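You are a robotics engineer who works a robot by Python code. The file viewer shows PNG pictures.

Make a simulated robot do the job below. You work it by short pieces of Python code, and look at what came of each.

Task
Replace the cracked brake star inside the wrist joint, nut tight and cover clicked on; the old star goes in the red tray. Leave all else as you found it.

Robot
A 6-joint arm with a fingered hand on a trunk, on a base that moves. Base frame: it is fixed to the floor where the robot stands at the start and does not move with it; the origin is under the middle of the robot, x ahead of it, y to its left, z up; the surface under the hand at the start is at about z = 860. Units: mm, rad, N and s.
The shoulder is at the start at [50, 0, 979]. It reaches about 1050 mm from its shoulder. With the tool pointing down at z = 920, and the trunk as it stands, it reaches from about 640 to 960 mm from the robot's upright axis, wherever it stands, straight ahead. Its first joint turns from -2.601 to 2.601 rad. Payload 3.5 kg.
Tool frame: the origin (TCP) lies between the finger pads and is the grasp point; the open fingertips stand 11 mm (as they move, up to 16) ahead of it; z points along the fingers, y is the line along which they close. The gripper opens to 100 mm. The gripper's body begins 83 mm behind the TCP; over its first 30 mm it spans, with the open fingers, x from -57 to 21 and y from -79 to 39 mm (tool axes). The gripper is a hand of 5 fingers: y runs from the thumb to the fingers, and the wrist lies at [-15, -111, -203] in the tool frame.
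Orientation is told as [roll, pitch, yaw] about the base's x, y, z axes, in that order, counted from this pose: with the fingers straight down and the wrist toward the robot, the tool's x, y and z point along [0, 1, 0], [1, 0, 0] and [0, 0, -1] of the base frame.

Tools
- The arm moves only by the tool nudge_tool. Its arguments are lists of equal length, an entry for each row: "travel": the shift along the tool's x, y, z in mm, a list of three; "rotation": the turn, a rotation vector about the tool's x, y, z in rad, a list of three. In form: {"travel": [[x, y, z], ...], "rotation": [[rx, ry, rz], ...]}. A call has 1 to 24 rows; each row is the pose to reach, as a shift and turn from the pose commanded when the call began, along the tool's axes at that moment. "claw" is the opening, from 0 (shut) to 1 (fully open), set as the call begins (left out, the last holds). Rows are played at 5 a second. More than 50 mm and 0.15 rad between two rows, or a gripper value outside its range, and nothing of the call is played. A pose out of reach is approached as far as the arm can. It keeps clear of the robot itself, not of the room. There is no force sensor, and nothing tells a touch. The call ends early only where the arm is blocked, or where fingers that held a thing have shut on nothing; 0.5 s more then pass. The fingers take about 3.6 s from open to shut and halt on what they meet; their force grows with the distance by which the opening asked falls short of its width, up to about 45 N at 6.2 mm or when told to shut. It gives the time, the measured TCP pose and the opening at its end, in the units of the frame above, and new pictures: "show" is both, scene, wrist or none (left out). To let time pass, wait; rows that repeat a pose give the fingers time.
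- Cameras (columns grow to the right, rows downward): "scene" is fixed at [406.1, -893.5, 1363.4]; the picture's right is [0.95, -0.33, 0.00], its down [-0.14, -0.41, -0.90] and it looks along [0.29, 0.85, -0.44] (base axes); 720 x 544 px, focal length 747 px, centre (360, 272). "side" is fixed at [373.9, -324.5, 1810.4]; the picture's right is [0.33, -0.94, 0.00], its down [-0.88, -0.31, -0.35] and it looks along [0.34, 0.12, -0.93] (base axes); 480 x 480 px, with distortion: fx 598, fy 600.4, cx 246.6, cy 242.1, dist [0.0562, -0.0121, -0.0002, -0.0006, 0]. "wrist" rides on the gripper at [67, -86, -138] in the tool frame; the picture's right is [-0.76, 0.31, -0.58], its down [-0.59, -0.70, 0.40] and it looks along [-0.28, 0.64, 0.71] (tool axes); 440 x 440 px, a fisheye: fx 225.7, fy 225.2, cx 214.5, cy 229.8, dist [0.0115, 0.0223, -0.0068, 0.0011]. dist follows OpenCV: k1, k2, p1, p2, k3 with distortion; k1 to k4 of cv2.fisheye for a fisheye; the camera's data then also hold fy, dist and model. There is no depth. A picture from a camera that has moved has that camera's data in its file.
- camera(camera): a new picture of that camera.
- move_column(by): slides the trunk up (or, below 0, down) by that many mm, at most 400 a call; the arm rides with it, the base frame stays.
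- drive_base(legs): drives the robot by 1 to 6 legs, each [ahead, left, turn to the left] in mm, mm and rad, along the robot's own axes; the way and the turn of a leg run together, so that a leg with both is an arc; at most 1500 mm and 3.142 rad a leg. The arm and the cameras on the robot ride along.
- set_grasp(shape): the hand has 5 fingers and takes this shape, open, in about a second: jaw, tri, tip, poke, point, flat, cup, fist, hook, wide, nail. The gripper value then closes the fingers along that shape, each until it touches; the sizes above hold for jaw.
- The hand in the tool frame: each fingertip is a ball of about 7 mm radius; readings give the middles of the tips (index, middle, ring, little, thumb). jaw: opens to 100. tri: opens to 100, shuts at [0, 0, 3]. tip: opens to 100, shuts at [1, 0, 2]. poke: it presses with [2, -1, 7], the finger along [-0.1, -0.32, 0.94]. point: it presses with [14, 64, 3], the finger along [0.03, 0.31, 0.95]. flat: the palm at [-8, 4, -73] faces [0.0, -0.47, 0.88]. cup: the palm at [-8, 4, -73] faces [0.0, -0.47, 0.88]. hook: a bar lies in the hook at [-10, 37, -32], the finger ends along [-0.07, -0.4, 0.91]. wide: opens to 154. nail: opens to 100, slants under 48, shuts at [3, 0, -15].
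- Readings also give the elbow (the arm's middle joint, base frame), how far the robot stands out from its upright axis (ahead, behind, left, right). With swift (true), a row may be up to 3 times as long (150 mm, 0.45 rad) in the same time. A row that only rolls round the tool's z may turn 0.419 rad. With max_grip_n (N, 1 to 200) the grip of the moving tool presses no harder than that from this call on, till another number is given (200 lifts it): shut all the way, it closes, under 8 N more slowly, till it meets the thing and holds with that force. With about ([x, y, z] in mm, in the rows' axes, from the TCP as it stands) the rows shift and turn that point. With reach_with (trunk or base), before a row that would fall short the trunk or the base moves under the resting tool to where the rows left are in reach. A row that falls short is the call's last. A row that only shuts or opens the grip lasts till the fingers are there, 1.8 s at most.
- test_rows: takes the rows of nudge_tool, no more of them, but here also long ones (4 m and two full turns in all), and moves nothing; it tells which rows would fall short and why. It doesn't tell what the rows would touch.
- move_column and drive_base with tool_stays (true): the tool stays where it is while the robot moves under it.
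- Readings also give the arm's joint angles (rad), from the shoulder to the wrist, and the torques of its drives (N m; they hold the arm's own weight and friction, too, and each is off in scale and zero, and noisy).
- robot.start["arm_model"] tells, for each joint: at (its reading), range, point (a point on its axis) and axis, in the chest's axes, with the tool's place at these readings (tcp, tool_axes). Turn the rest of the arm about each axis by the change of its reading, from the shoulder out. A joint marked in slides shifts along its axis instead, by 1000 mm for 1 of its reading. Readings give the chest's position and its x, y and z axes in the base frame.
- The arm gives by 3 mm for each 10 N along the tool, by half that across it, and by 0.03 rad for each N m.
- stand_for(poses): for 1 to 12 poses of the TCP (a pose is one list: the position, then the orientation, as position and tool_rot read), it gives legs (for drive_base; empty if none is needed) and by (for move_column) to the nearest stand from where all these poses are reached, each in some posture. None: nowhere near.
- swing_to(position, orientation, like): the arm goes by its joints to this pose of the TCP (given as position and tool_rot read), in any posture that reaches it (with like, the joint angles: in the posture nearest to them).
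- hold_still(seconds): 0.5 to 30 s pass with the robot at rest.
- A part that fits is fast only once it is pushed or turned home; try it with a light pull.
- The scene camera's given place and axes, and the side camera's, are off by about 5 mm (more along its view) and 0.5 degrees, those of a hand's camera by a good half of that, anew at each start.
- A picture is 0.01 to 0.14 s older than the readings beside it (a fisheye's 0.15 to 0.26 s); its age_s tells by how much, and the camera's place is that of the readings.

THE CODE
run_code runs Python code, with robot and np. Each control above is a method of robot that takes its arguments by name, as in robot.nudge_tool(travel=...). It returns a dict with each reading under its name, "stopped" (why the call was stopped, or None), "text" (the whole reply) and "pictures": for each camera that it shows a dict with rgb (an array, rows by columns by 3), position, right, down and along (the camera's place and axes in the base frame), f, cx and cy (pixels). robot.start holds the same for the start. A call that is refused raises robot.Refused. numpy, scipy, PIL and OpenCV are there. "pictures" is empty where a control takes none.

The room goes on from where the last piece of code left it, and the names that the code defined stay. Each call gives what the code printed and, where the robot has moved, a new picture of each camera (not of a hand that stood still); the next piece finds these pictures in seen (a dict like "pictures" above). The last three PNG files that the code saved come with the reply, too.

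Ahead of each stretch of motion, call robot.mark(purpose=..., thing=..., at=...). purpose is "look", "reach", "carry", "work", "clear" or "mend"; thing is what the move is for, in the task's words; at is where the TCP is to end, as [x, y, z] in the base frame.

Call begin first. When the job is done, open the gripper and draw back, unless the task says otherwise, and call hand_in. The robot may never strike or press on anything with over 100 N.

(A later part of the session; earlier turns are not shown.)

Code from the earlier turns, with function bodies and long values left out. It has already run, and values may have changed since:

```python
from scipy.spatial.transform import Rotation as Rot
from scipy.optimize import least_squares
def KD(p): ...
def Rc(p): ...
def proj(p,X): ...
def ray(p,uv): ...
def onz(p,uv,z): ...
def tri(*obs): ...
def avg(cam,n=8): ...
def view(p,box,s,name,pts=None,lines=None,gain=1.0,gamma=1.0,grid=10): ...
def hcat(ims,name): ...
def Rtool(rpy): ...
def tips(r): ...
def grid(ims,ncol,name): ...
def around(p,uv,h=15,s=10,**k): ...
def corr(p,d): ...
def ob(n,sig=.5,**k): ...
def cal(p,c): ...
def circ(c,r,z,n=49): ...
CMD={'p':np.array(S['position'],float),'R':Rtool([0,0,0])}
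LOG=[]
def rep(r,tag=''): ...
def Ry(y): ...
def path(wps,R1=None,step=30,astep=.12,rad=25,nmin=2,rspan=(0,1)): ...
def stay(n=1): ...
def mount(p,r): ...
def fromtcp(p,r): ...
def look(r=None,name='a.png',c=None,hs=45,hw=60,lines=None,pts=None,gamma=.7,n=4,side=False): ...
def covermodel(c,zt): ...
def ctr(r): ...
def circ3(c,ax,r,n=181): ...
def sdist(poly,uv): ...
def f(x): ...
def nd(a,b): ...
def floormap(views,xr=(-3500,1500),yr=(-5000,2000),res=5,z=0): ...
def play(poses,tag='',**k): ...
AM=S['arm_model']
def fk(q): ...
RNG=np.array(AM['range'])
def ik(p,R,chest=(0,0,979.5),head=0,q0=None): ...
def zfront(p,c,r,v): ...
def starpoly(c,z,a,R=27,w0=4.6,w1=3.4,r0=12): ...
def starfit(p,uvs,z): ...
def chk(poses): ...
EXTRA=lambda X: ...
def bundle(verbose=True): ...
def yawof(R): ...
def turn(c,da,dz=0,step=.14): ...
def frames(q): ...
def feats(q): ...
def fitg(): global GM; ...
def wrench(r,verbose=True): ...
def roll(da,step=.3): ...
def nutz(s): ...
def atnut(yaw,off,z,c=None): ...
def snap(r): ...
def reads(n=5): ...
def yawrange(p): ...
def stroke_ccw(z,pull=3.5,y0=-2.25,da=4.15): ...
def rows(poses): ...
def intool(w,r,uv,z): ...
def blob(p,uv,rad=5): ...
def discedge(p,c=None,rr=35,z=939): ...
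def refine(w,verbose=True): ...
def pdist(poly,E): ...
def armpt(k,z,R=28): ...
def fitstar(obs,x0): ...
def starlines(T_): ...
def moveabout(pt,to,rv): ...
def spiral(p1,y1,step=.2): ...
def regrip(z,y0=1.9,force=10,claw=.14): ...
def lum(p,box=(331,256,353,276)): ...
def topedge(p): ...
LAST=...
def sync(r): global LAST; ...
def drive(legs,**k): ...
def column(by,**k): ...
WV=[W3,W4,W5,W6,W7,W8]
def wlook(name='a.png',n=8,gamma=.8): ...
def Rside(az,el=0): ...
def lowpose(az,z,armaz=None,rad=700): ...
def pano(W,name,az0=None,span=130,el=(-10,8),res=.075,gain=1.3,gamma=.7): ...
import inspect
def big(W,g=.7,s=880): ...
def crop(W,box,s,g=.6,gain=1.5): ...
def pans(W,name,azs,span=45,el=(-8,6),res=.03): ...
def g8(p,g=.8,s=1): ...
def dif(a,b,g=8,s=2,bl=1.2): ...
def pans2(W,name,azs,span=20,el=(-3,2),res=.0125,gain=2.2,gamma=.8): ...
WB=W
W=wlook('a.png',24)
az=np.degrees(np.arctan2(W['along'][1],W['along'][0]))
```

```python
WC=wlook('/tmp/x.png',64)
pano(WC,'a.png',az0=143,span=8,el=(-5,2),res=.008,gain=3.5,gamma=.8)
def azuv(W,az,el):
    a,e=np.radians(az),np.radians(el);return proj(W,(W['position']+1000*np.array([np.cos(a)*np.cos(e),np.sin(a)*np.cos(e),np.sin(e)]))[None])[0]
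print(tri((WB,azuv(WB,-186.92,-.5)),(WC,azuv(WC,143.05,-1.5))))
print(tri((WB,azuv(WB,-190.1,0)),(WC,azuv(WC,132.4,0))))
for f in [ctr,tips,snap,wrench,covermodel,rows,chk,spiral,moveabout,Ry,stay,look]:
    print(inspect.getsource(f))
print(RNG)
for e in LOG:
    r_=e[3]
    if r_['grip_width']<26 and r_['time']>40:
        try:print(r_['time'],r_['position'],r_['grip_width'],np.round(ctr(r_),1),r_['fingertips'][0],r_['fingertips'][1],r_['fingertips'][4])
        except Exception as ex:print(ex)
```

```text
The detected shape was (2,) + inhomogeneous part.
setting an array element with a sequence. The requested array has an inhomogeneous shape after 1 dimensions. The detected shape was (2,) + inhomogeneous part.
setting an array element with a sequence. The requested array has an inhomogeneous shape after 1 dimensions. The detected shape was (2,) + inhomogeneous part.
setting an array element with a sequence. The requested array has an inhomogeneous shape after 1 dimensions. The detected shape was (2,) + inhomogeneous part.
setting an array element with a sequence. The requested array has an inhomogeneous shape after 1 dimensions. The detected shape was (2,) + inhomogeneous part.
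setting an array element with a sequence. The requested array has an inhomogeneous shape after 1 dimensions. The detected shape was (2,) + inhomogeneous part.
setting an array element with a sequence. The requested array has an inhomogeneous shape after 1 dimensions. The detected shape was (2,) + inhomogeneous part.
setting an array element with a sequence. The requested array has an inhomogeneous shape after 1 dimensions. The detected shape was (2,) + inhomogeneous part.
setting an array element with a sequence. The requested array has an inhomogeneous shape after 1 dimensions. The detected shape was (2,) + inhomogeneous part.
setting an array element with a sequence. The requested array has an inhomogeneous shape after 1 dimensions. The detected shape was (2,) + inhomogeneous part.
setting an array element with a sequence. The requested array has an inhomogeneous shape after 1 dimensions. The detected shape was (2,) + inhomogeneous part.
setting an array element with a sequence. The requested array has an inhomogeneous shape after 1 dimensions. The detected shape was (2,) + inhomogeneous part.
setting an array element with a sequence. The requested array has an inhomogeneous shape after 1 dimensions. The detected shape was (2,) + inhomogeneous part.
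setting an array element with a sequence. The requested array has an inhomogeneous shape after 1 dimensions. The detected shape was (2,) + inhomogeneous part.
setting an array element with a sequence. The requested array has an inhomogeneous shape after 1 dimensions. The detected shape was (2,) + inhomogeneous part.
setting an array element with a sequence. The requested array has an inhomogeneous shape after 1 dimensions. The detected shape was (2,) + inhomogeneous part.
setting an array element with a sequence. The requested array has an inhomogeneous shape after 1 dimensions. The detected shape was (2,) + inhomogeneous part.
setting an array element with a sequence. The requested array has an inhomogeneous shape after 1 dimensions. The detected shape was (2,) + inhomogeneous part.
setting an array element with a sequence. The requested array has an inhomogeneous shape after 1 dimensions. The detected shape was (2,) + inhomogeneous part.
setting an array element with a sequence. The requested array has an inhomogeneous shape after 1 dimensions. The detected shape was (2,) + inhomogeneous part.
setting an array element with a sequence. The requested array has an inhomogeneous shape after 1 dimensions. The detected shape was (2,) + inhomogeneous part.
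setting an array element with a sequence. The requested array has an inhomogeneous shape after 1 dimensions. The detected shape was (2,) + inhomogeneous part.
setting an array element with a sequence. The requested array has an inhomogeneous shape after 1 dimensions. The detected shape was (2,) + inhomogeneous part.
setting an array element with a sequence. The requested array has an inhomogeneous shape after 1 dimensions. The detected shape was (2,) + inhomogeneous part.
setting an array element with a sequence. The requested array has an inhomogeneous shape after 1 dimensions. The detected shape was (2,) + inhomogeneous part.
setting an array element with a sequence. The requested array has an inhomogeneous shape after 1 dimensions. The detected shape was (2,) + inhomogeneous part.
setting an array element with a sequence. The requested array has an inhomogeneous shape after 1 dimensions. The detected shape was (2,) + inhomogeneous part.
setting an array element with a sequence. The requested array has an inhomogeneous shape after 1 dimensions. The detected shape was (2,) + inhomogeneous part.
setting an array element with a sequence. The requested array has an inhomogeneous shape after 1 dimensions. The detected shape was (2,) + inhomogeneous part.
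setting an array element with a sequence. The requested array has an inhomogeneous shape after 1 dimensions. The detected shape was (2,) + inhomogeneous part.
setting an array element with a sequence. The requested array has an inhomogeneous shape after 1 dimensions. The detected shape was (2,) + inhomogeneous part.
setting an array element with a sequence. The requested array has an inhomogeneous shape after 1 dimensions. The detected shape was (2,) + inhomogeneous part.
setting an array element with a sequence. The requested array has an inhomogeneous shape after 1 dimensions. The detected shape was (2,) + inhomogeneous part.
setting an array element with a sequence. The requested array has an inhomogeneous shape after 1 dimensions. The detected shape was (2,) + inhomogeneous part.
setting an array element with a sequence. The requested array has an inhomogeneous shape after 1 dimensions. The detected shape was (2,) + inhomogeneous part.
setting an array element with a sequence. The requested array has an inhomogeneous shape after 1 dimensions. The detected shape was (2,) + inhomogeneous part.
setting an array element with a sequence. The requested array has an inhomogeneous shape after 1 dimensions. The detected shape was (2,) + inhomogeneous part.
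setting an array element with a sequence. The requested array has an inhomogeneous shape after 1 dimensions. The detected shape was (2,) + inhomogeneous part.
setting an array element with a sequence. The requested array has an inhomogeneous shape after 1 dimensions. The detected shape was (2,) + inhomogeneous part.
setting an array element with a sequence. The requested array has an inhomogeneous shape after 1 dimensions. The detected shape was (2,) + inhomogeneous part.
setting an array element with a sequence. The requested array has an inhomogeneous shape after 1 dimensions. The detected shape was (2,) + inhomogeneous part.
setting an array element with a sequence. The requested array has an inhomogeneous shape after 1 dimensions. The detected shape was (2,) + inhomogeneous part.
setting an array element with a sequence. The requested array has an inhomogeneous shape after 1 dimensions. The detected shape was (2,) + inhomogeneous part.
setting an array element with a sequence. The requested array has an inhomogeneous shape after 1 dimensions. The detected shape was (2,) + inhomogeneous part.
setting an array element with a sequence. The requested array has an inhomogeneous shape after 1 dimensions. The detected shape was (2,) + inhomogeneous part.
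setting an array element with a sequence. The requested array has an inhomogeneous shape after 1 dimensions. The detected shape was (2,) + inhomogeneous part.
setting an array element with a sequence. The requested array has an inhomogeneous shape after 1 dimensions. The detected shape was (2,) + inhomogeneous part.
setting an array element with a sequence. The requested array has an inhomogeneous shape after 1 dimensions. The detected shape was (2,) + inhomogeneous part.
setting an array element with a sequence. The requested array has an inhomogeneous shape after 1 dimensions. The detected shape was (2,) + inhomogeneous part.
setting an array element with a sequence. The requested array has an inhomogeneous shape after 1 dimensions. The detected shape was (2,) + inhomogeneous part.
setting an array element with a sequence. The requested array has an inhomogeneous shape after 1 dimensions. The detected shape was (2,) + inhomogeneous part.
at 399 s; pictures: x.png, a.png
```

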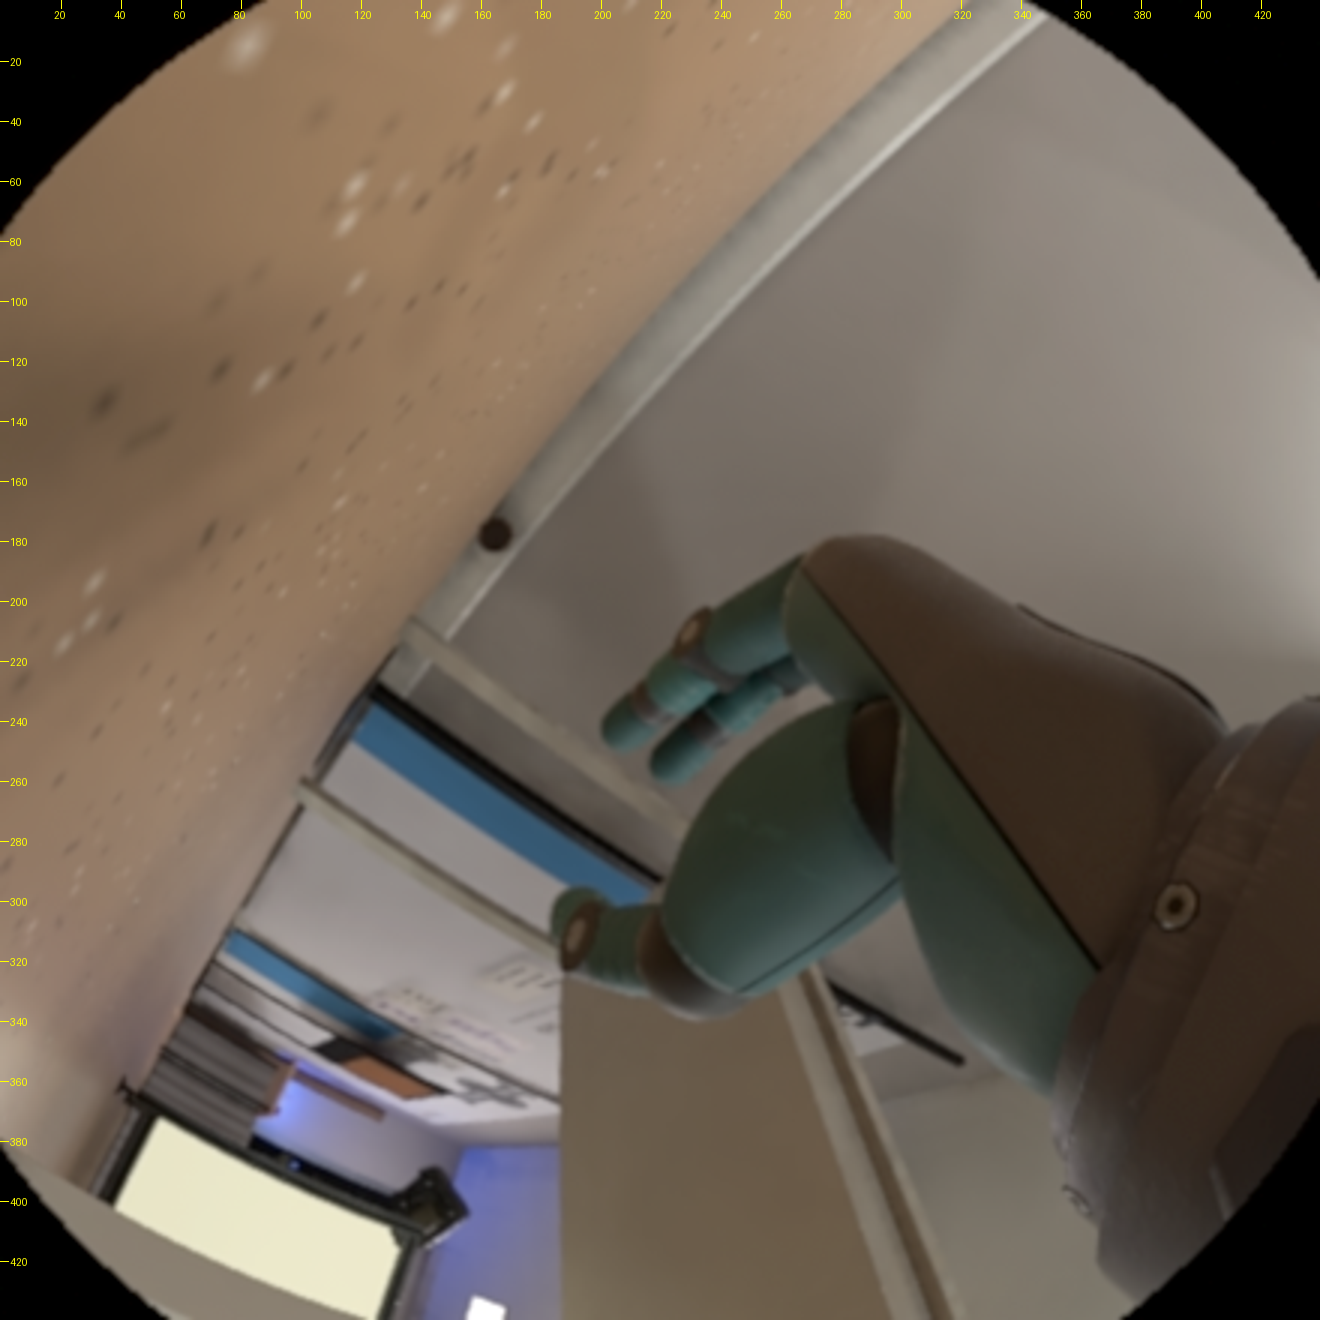

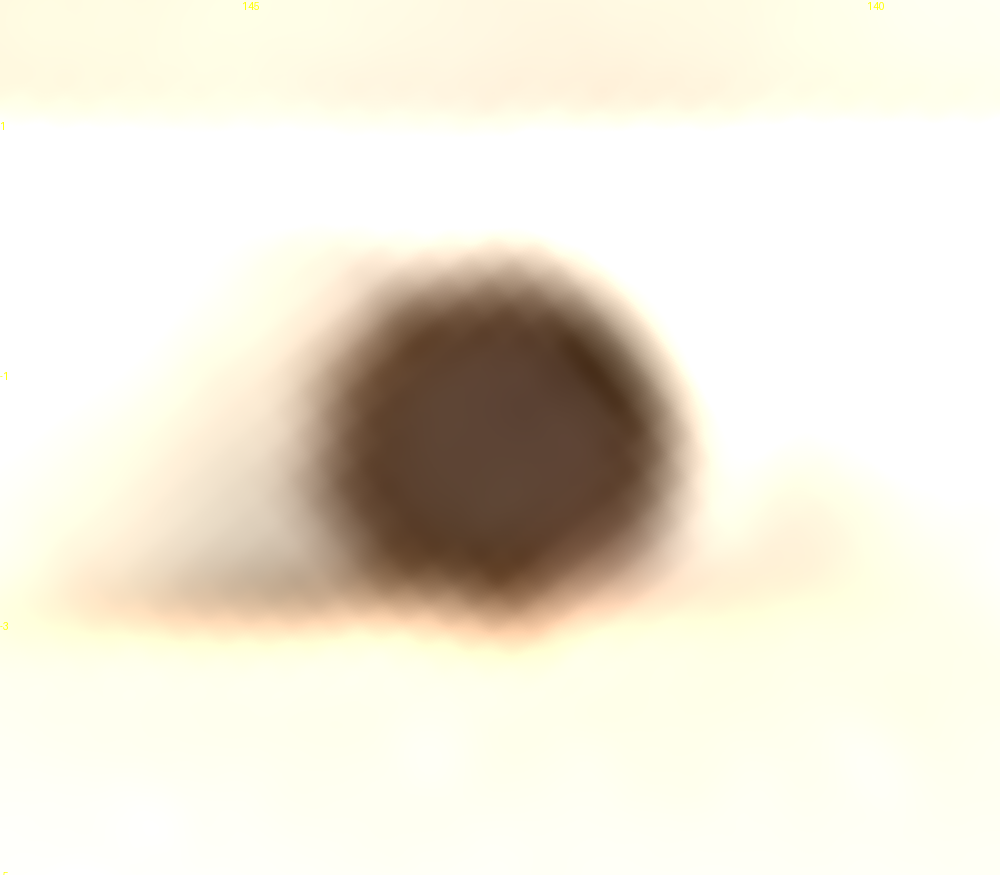

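```python
print(tri((WB,azuv(WB,-186.92,-.5)),(WC,azuv(WC,143.05,-1.5))))
print(tri((WB,azuv(WB,-190.1,0)),(WC,azuv(WC,132.4,0))))
print(RNG)
```

```text
(array([-4738.62 , -5540.532,    38.345]), [[-0.0, -0.0], [0.0, 0.0]])
(array([-4580.646, -5325.019,    75.773]), [[-0.0, -0.0], [0.1, 0.1]])
[[-2.566  2.566]
 [ 0.663  2.409]
 [ 0.     0.   ]
 [ 0.     0.332]
 [-2.862  2.862]
 [-2.007  2.007]
 [-3.002  3.002]]
at 399 s; pictures: none, as the robot has not moved
```

```python
for e in LOG:
    r_=e[3]
    if r_['grip_width']<26 and 130<r_['time']<235:
        ft=r_['fingertips'];print(r_['time'],round(r_['position'][2]),r_['grip_width'],ft[0],ft[1],ft[4])
print(AM)
```

```text
130.6 974 16.7 [8.7, 15.1, 4.1] [-9.1, 14.7, 4.9] [0.8, -17.0, 2.5]
136.4 972 19.3 [9.1, 15.3, 3.8] [-9.1, 16.1, 3.0] [0.1, -17.8, 2.8]
140.7 974 17.9 [9.0, 15.1, 4.5] [-8.8, 15.5, 3.8] [-0.2, -18.0, 3.4]
150.7 974 20.7 [9.3, 14.4, 3.8] [-8.3, 16.7, 2.7] [0.1, -17.0, 3.4]
155.6 975 16.1 [9.9, 13.3, 3.9] [-9.2, 14.8, 3.0] [1.6, -17.9, 2.9]
162.4 974 22.2 [8.4, 17.5, 4.3] [-9.4, 16.1, 3.6] [0.0, -16.8, 2.2]
167.2 976 16.9 [9.4, 14.8, 4.3] [-9.9, 14.9, 2.7] [0.3, -17.8, 2.6]
174.0 974 17.6 [9.7, 15.2, 3.9] [-9.2, 15.0, 2.7] [0.2, -18.2, 3.2]
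178.8 976 16.4 [7.6, 14.3, 4.2] [-9.2, 15.0, 2.7] [0.2, -18.2, 3.2]
185.7 976 19.6 [8.8, 15.5, 3.9] [-8.8, 16.4, 3.5] [0.3, -18.2, 2.7]
190.6 979 18.0 [9.3, 14.5, 4.0] [-9.2, 14.7, 3.1] [1.7, -17.9, 3.1]
192.5 1001 17.7 [9.3, 14.5, 4.0] [-9.2, 14.7, 3.1] [0.7, -17.6, 2.9]
197.1 873 17.8 [8.5, 12.8, 4.0] [-8.8, 14.9, 1.3] [0.8, -17.8, 3.2]
197.9 872 17.9 [8.5, 12.8, 4.0] [-8.2, 14.7, 3.0] [-1.5, -17.8, 3.3]
205.9 962 17.6 [9.8, 15.4, 3.9] [-8.0, 16.3, 4.0] [1.7, -17.5, 3.2]
206.9 966 15.5 [8.4, 13.8, 4.0] [-8.0, 16.3, 4.0] [0.7, -15.8, 3.1]
209.0 1000 16.1 [8.4, 13.8, 4.0] [-8.9, 16.7, 4.3] [0.1, -15.8, 2.4]
213.8 883 17.7 [9.1, 12.7, 2.5] [-9.9, 15.9, 4.3] [0.1, -15.8, 2.4]
214.5 882 17.8 [9.1, 12.7, 2.5] [-9.9, 15.9, 4.3] [0.1, -15.8, 2.4]
222.7 878 19.4 [9.2, 15.6, 3.5] [-7.9, 15.0, 4.7] [-0.1, -18.3, 2.2]
227.6 994 16.6 [8.1, 14.0, 4.0] [-9.4, 13.6, 3.1] [-0.8, -18.9, 3.3]
228.6 981 16.7 [8.1, 14.0, 4.0] [-9.4, 13.6, 3.1] [-0.8, -18.9, 3.3]
229.9 974 16.8 [8.1, 14.0, 4.0] [-9.4, 13.6, 3.1] [-0.8, -18.9, 3.3]
231.2 961 17.5 [8.6, 13.1, 3.3] [-9.4, 13.6, 3.1] [0.2, -18.4, 3.0]
231.9 961 19.5 [8.0, 13.7, 4.2] [-9.9, 17.0, 3.8] [0.6, -20.1, 2.5]
{'at': [-0.11851, 2.0382, 0.0, 0.17052, -0.07226, -1.39626, 0.10751], 'range': [[-2.56563, 2.56563], [0.66323, 2.40855], [0.0, 0.0], [0.0, 0.33161], [-2.86234, 2.86234], [-2.00713, 2.00713], [-3.00197, 3.00197]], 'point': [[50.5, -0.7, -129.7], [50.5, -0.8, 0.3], [369.8, 37.1, 162.3], [538.8, 57.1, 248.1], [538.8, 57.1, 248.1], [627.4, 67.6, 293.1], [666.5, 67.7, 241.2]], 'axis': [[-0.0005, 0.0008, -1.0], [0.1182, -0.993, -0.0009], [0.0, 0.0, 0.0], [0.8867, 0.1052, 0.4502], [0.8867, 0.1052, 0.4502], [0.0856, -0.9943, 0.0636], [0.6014, 0.0007, -0.7989]], 'slides': [False, False, False, True, False, False, False], 'tcp': [738.5, 82.8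, 90.2], 'tool_axes': [[0.0001, 1.0, 0.0009], [1.0, -0.0001, -0.0005], [-0.0005, 0.0009, -1.0]]}
at 399 s; pictures: none, as the robot has not moved
```

```python
for z in [960,990]:
    print(z,[onz(WC,uv,z).round() for uv in [(272,322),(297,380),(321,438)]], 'corner',onz(WB,azuv(WB,-181.05,16.9),z).round())
print('leg1',tri((WB,azuv(WB,-182.3,0)),(WC,azuv(WC,80.4,0)))[0].round())
def loc(rad,lat,z,B=None):
    B=LAST['robot x, y, heading'] if B is None else B;c,s=np.cos(B[2]),np.sin(B[2])
    return np.array([B[0]+rad*c-lat*s,B[1]+rad*s+lat*c,z])
def head():
    a=np.array(LAST['chest axes']);return np.arctan2(a[0][1],a[0][0])
print(head(),LAST['robot x, y, heading'],LAST['chest axes'])
def qpath(P):
    q=LAST['joint angles'];out=[]
    for p,R in P:
        q,ok=ik(p,R,np.array(LAST['chest position']),head(),q);out.append(np.r_[q,ok])
    return np.array(out)
P=path([loc(620,0,250)],Ry(head()),step=30,astep=.12)
np.set_printoptions(suppress=True,precision=2,linewidth=200)
print(qpath(P));print(robot.test_rows(**rows(P))['text'][:400])
for p,R in P[::3]:print((p+R@np.array([67,-86,-138])).round())
for rad in [560,600,650,700,750,800,850,900]:
    print(rad,ik(loc(rad,0,50),Ry(head()),np.array(LAST['chest position']),head()))
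```

```text
960 [array([-4213., -5616.,   960.]), array([-3857., -5800.,   960.]), array([-3603., -5931.,   960.])] corner [-3354. -6008.   960.]
990 [array([-4233., -5590.,   990.]), array([-3866., -5780.,   990.]), array([-3603., -5915.,   990.])] corner [-3453. -6006.   990.]
leg1 [-3529. -5938.    76.]
3.080957796092014 [-2834.9, -6498.1, 3.08] [[-0.9982, 0.0606, -0.0001], [-0.0606, -0.9982, -0.0006], [-0.0001, -0.0006, 1.0]]
[[-0.    1.08  0.    0.29 -2.04 -0.83  0.69  1.  ]
 [-0.01  1.09  0.    0.28 -1.98 -0.81  0.68  1.  ]
 [-0.02  1.1   0.    0.26 -1.89 -0.79  0.66  1.  ]
 [-0.03  1.12  0.    0.24 -1.79 -0.76  0.63  1.  ]
 [-0.04  1.14  0.    0.22 -1.67 -0.74  0.6   1.  ]
 [-0.05  1.17  0.    0.2  -1.53 -0.71  0.55  1.  ]
 [-0.05  1.2   0.    0.17 -1.38 -0.69  0.49  1.  ]
 [-0.05  1.23  0.    0.15 -1.22 -0.67  0.43  1.  ]
 [-0.05  1.25  0.    0.12 -1.05 -0.66  0.36  1.  ]
 [-0.05  1.28  0.    0.1  -0.88 -0.66  0.28  1.  ]
 [-0.04  1.31  0.    0.08 -0.71 -0.66  0.21  1.  ]
 [-0.03  1.33  0.    0.06 -0.55 -0.67  0.15  1.  ]
 [-0.02  1.35  0.    0.04 -0.41 -0.69  0.09  1.  ]
 [-0.    1.37  0.    0.02 -0.28 -0.7   0.05  1.  ]
 [ 0.01  1.38  0.    0.01 -0.17 -0.72  0.01  1.  ]
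 [ 0.02  1.39  0.   -0.   -0.08 -0.73 -0.02  0.  ]
 [ 0.03  1.4   0.   -0.01 -0.01 -0.75 -0.04  0.  ]
 [ 0.04  1.4   0.   -0.01  0.03 -0.76 -0.05  0.  ]]
would fall short: row 16, 17, 18 (row 16: joint 3 at its end (1 is at the shoulder); short by 5.0 mm and 0.017 rad; the last pose is in reach with the trunk moved by 100.0 mm; with reach_with the robot looks for a place from which the rows are in reach)
fingertips at the last pose, as now bent (base frame): [[-3481.0, -6469.0, 247.0], [-3481.0, -6451.0, 247.0], [-3436.0, -6439.0, 292.0], [-3436.0,
[-3600. -6399.    80.]
[-3569. -6436.   123.]
[-3522. -6481.   191.]
[-3471. -6514.   266.]
[-3422. -6529.   332.]
[-3385. -6532.   374.]
560 (array([ 0.04,  0.96,  0.  ,  0.01,  0.08, -0.32, -0.11]), True)
600 (array([ 0.04,  1.  ,  0.  ,  0.04,  0.07, -0.36, -0.09]), True)
650 (array([ 0.04,  1.05,  0.  ,  0.08,  0.05, -0.41, -0.08]), True)
700 (array([ 0.03,  1.09,  0.  ,  0.13,  0.04, -0.45, -0.07]), True)
750 (array([ 0.03,  1.13,  0.  ,  0.17,  0.04, -0.48, -0.06]), True)
800 (array([ 0.03,  1.16,  0.  ,  0.22,  0.03, -0.51, -0.05]), True)
850 (array([ 0.03,  1.19,  0.  ,  0.26,  0.03, -0.54, -0.05]), True)
900 (array([ 0.02,  1.21,  0.  ,  0.31,  0.03, -0.56, -0.04]), True)
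at 399 s; pictures: scene, wrist, side
```

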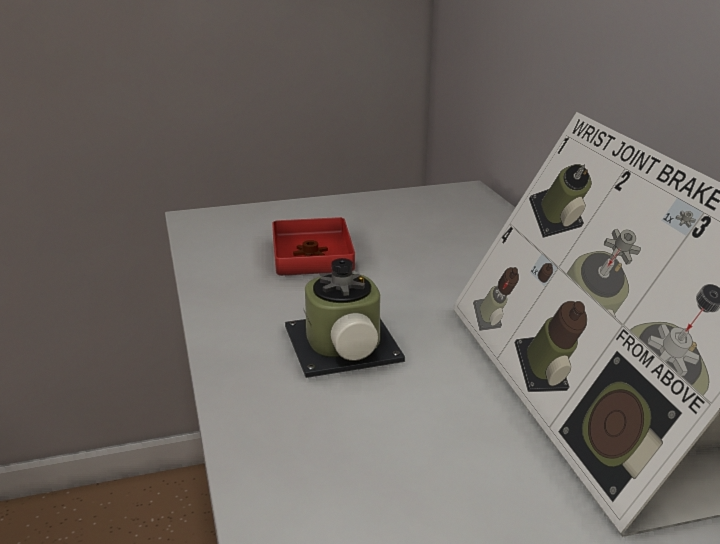

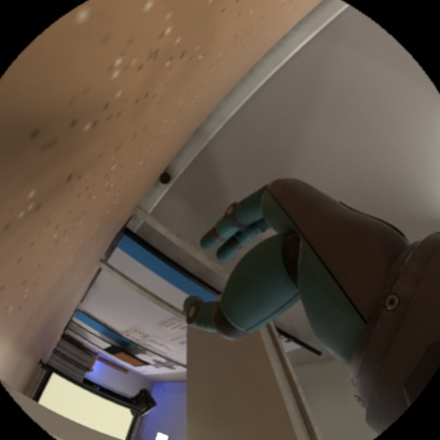

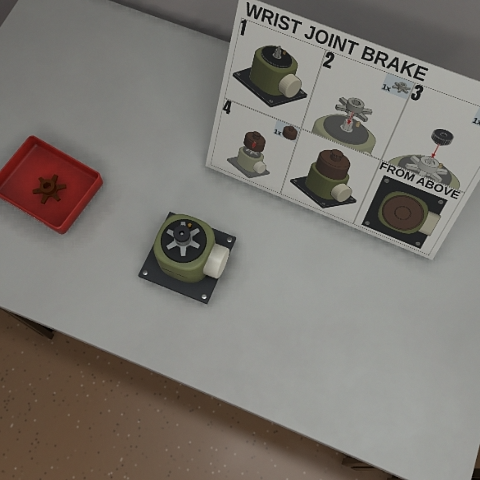

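```python
robot.mark(purpose='mend',thing='cover',at=[-4610,-5690,160])
P=chk(path([loc(620,0,160)],Ry(head()),step=30,astep=.12))
print(min((p+R@np.array([67,-86,-138]))[2] for p,R in P),min((p+R@np.array([0,-68,11]))[2] for p,R in P))
r=play(P,claw=1)
r=drive([[600,0,0],[826,0,-.72]])
WD=wlook('a.png',24)
print(WD['position'])
```

```text
77.93567705510117 138.48361584266246
 t 403.4 stop None pos [-3454.0, -6461.1, 160.3] err [-0.3 -1.2  0.3] rot [-0.003, -0.006, 3.079] w 99.8
   tips [[9.1, 55.0, 0.2], [-9.1, 56.8, 3.6], [-24.0, -15.8, -41.4], [-33.3, -16.3, -48.7], [-0.1, -58.2, 3.0]]
   q [0.033, 1.22, 0.0, 0.007, 0.033, -0.569, -0.052] tau [-0.65, 12.53, 0.01, -8.81, -0.04, 0.67, -0.06] chest [-2834.8, -6500.0, 530.5]
 t 410.8 stop None pos [-4613.2, -5705.1, 160.3] err [0. 0. 0.] rot [0.0, 0.003, 2.364] w 99.8
   tips [[9.1, 55.0, 0.2], [-9.1, 56.8, 3.6], [-24.0, -15.8, -41.4], [-33.3, -16.3, -48.7], [-0.1, -58.2, 3.0]]
   q [0.033, 1.222, 0.0, 0.007, 0.035, -0.579, -0.054] tau [-0.14, 11.93, -0.47, -9.45, -0.08, 0.83, -0.1] chest [-4171.7, -6138.9, 532.6]
   base [-4169.8, -6134.9, 2.361] [689.0, 343.0, 310.0, 310.0]
[-4597.6  -5811.2    299.69]
at 411 s; pictures: scene, wrist, side, a.png
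```

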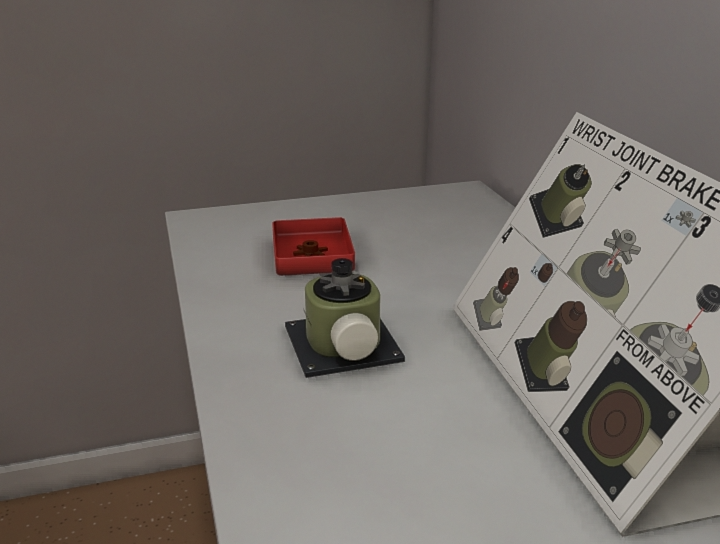

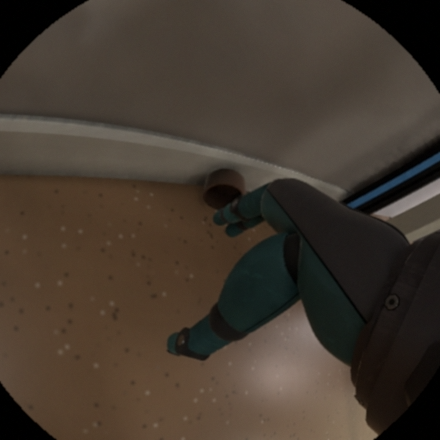

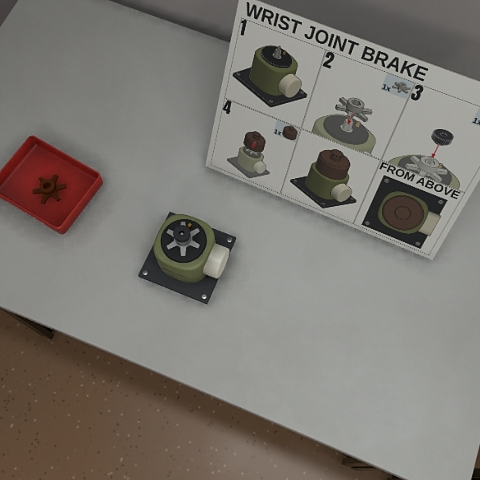

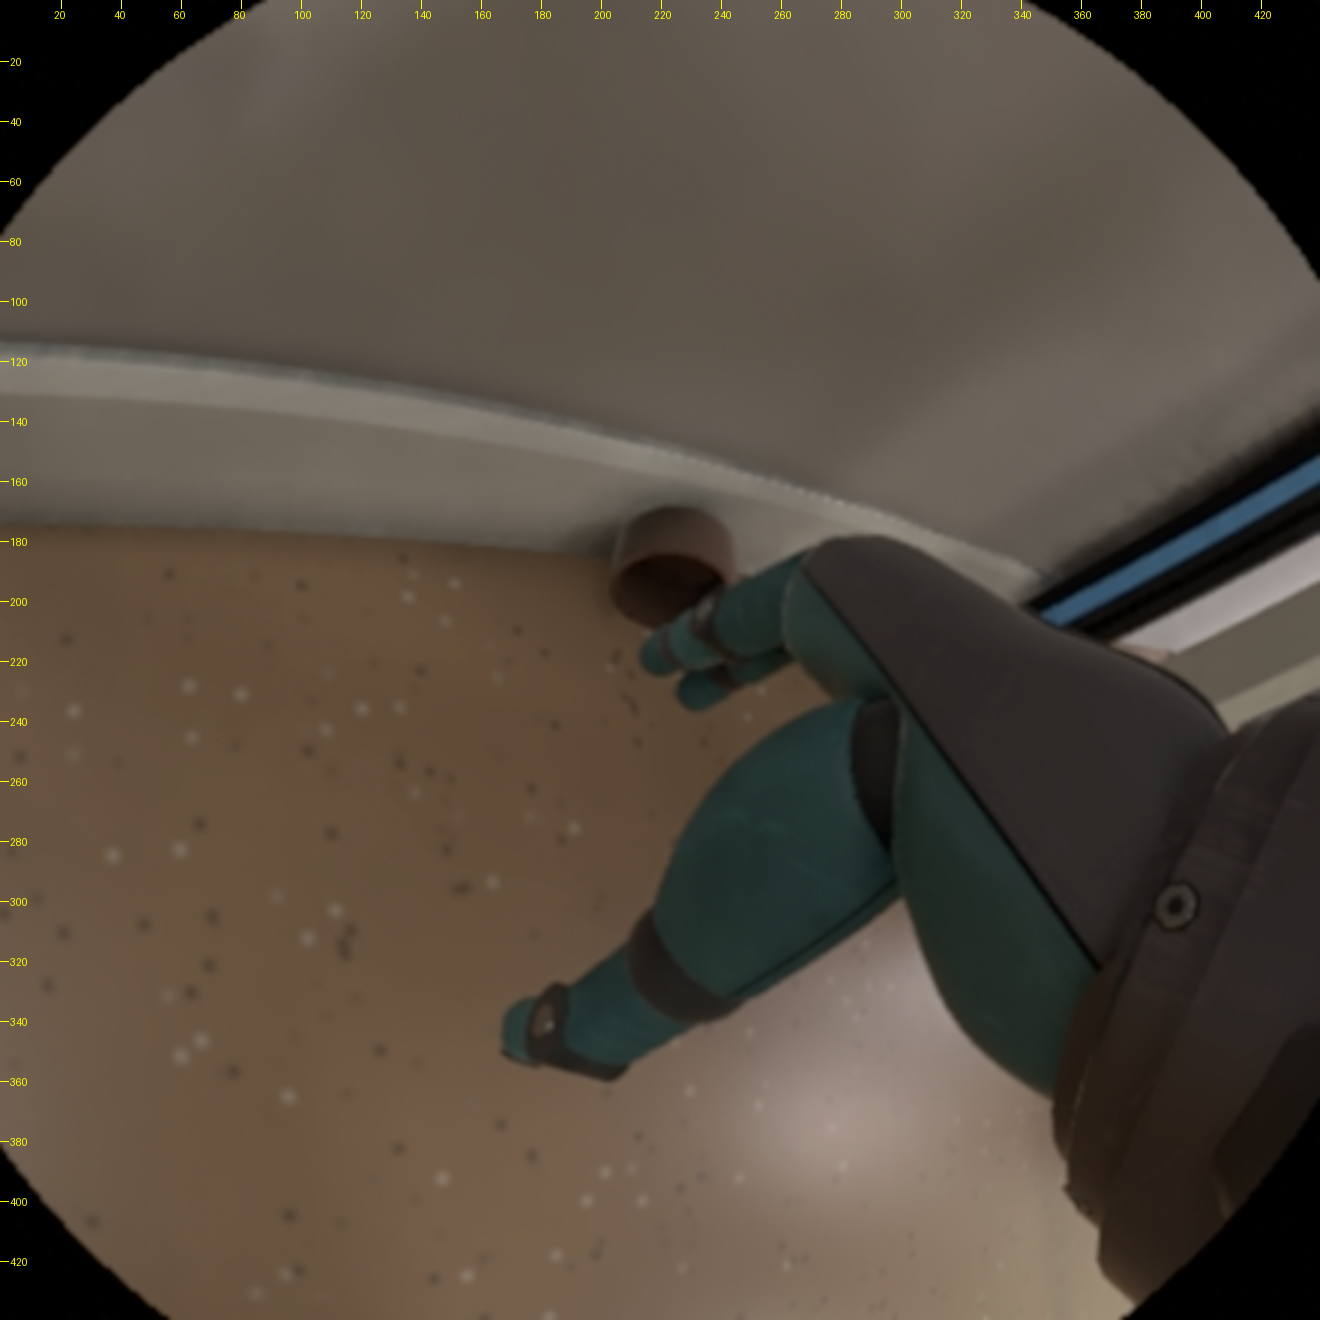

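```python
WD=wlook('/tmp/x.bmp',48)
def br(W,g=2.5):
    q=dict(W);q['flt']=np.clip(W['flt']*g,0,255);q['rgb']=q['flt'].astype(np.uint8);return q
view(br(WD),(190,150,260,220),16,'a.png',grid=5,gamma=.8)
print([onz(WD,uv,0).round() for uv in [(5,174),(60,174.5),(120,177),(180,183)]])
for z in (90,100):print([onz(WD,uv,z).round() for uv in [(5,131),(60,133),(120,140),(180,150)]],[onz(WD,uv,z).round() for uv in [(5,113),(60,117),(120,125),(180,138),(240,152)]])
```

```text
[array([-4819., -5883.,     0.]), array([-4816., -5798.,     0.]), array([-4813., -5699.,     0.]), array([-4805., -5583.,     0.])]
[array([-4814., -5871.,    90.]), array([-4812., -5804.,    90.]), array([-4808., -5726.,    90.]), array([-4803., -5635.,    90.])] [array([-4845., -5878.,    90.]), array([-4842., -5806.,    90.]), array([-4838., -5723.,    90.]), array([-4830., -5627.,    90.]), array([-4827., -5493.,    90.])]
[array([-4803., -5869.,   100.]), array([-4802., -5804.,   100.]), array([-4798., -5730.,   100.]), array([-4793., -5643.,   100.])] [array([-4833., -5875.,   100.]), array([-4830., -5806.,   100.]), array([-4826., -5727.,   100.]), array([-4819., -5636.,   100.]), array([-4816., -5508.,   100.])]
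at 411 s; pictures: a.png
```

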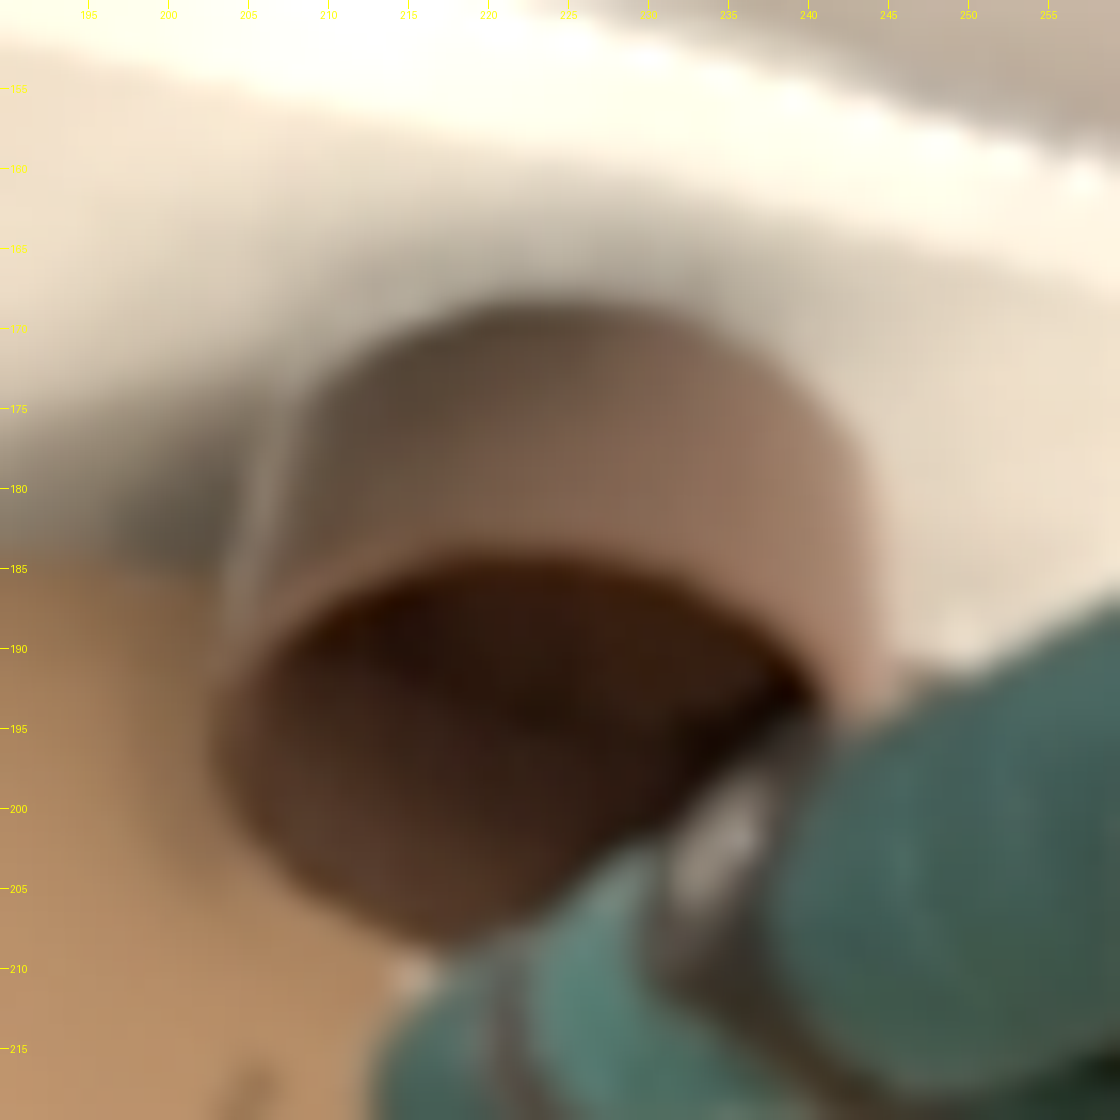

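```python
def covrings(c,ax):
    ax=np.array(ax,float);c=np.array(c,float)
    return dict(rim=circ3(c,ax,39),inner=circ3(c,ax,36.3),sh=circ3(c+38*ax,ax,39),top=circ3(c+42*ax,ax,35.5),lip=circ3(c+57*ax,ax,15),knob=circ3(c+61*ax,ax,14.5))
def hull(W,R_,keys=('rim','sh','top')):
    u=proj(W,np.vstack([R_[k] for k in keys]));from scipy.spatial import ConvexHull
    return u[ConvexHull(u).vertices]
E1=np.array([(202.6,196),(204,201.3),(207.5,205),(212,207.7),(209.2,173.7),(213,171),(219,168.3),(225,167.9),(231,169),(236,171.5),(240,174.6),(243.5,179),(244.6,185),(244.9,191),(204.2,185)])
E2=np.array([(206,191),(210,187.3),(215,184.9),(221,183.9),(227,184.6),(233,186.6),(238,189.9),(240.8,192.7)])
def f(x):
    R_=covrings(x[:3],[np.cos(x[3]),np.sin(x[3]),0])
    return np.r_[pdist(hull(WD,R_),E1),pdist(hull(WD,R_,('inner',)),E2),(x[2]-39)/3]
s=least_squares(f,[-4750,-5540,39,2.3],x_scale=[1,1,1,.01],diff_step=None);print(s.x,np.degrees(s.x[3]),s.fun.round(1))
CV=s.x;AX=np.array([np.cos(CV[3]),np.sin(CV[3]),0]);R_=covrings(CV[:3],AX)
view(br(WD),(190,150,260,220),14,'a.png',grid=5,gamma=.8,lines=[proj(WD,v) for v in R_.values()])
def skirt(p):
    p=np.atleast_2d(p);return (p[:,0]+4810-.045*(p[:,1]+5680))
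print({k:skirt(v).min().round(1) for k,v in R_.items()})
B=np.array(LAST['chest position']);d=CV[:2]-B[:2];print(np.linalg.norm(d),np.arctan2(d[1],d[0]),head())
print(Rtool(LAST['tool_rot']).T@(CV[:3]-LAST['position']))
```

```text
[-4752.13 -5526.4     37.71     2.64] 151.02893100027248 [-0.2 -0.  -0.2 -0.3 -0.4 -0.3  0.5  0.6  0.4 -0.1 -0.4 -0.3 -0.3  0.1 -0.  -0.4 -0.2  0.1  0.3 -0.  -0.3 -0.6 -0.5 -0.4]
{'rim': np.float64(33.6), 'inner': np.float64(34.8), 'sh': np.float64(-0.5), 'top': np.float64(-2.5), 'lip': np.float64(-6.8), 'knob': np.float64(-10.2)}
843.8321075340207 2.3293204373173406 2.3667308374261626
[-29.87 224.74 121.92]
at 411 s; pictures: a.png
```

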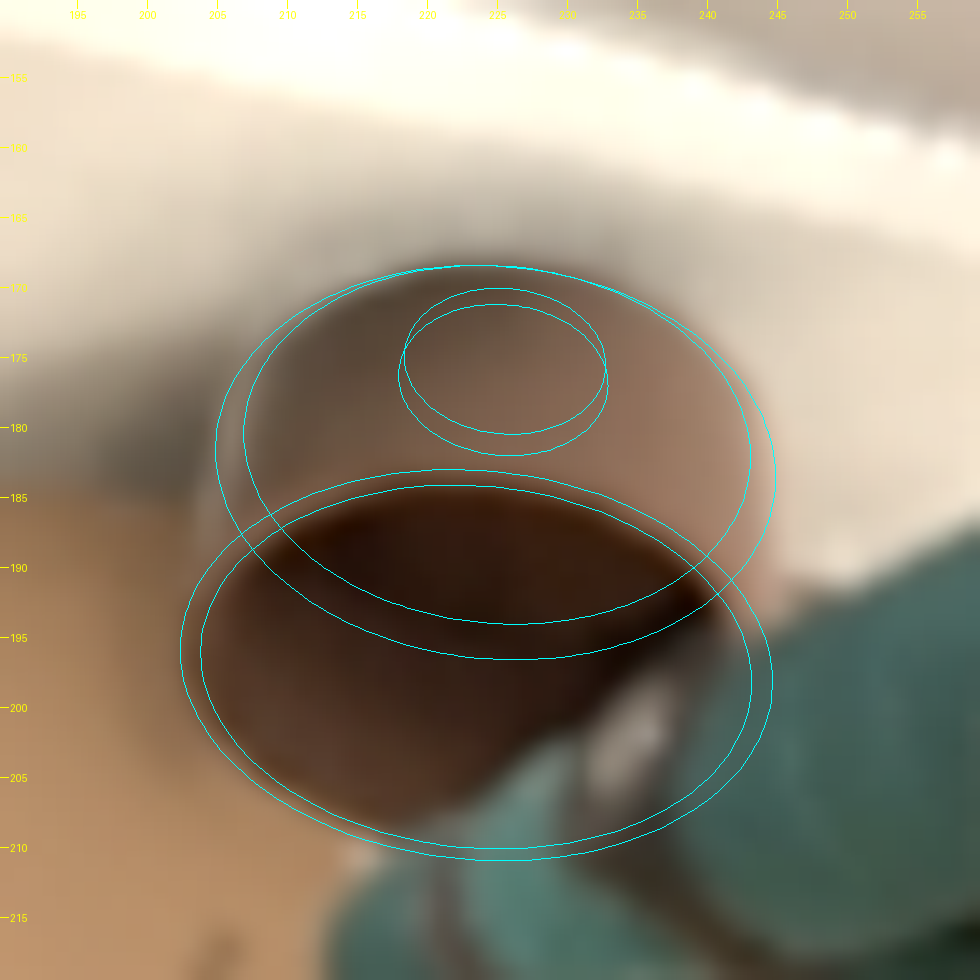

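```python
def Rt(yaw,tilt): return Ry(yaw)@Rot.from_rotvec([-tilt,0,0]).as_matrix()
R1=Rt(2.62,.1);print(R1)
FT=np.array([0,50.5,3.]);piv=np.array([CV[0],CV[1],0])
tg=piv+25*AX+[0,0,112]-R1@FT
robot.mark(purpose='mend',thing='cover',at=tg.round().tolist())
r=play(chk(path([(CMD['p']+tg)/2+[0,0,8],tg],R1,step=25,astep=.1)),claw=.88,max_grip_n=10)
WE=wlook('a.png',48);R_=covrings(CV[:3],AX)
view(br(WE),(130,180,300,350),6,'b.png',grid=10,gamma=.8,lines=[proj(WE,v) for v in R_.values()],pts=proj(WE,tips(r)))
view(br(WE),(130,180,300,350),7,'c.png',grid=10,gamma=.8)
wrench(r)
```

```text
[[-0.5  -0.86 -0.09]
 [-0.87  0.5   0.05]
 [ 0.    0.1  -1.  ]]
 t 413.6 stop None pos [-4731.4, -5540.8, 111.3] err [-1.2 -1.3  1.4] rot [0.001, -0.1, 2.615] w 88.8
   tips [[8.7, 50.3, 2.2], [-9.4, 50.8, 4.5], [-24.4, -16.4, -41.3], [-32.6, -15.5, -48.6], [0.2, -51.7, 2.9]]
   q [0.127, 1.232, 0.0, 0.209, 0.48, -0.578, -0.693] tau [-0.57, 16.53, -0.02, -8.06, 0.36, 0.63, -0.14] chest [-4171.6, -6138.8, 532.6]
res [-0.04 -0.66  0.28  0.14 -0.27 -0.22] ext force/torque on hand [-0.14 -0.33  0.48 -0.19  0.05 -0.45]
at 414 s; pictures: scene, wrist, side, a.png, b.png, c.png
```

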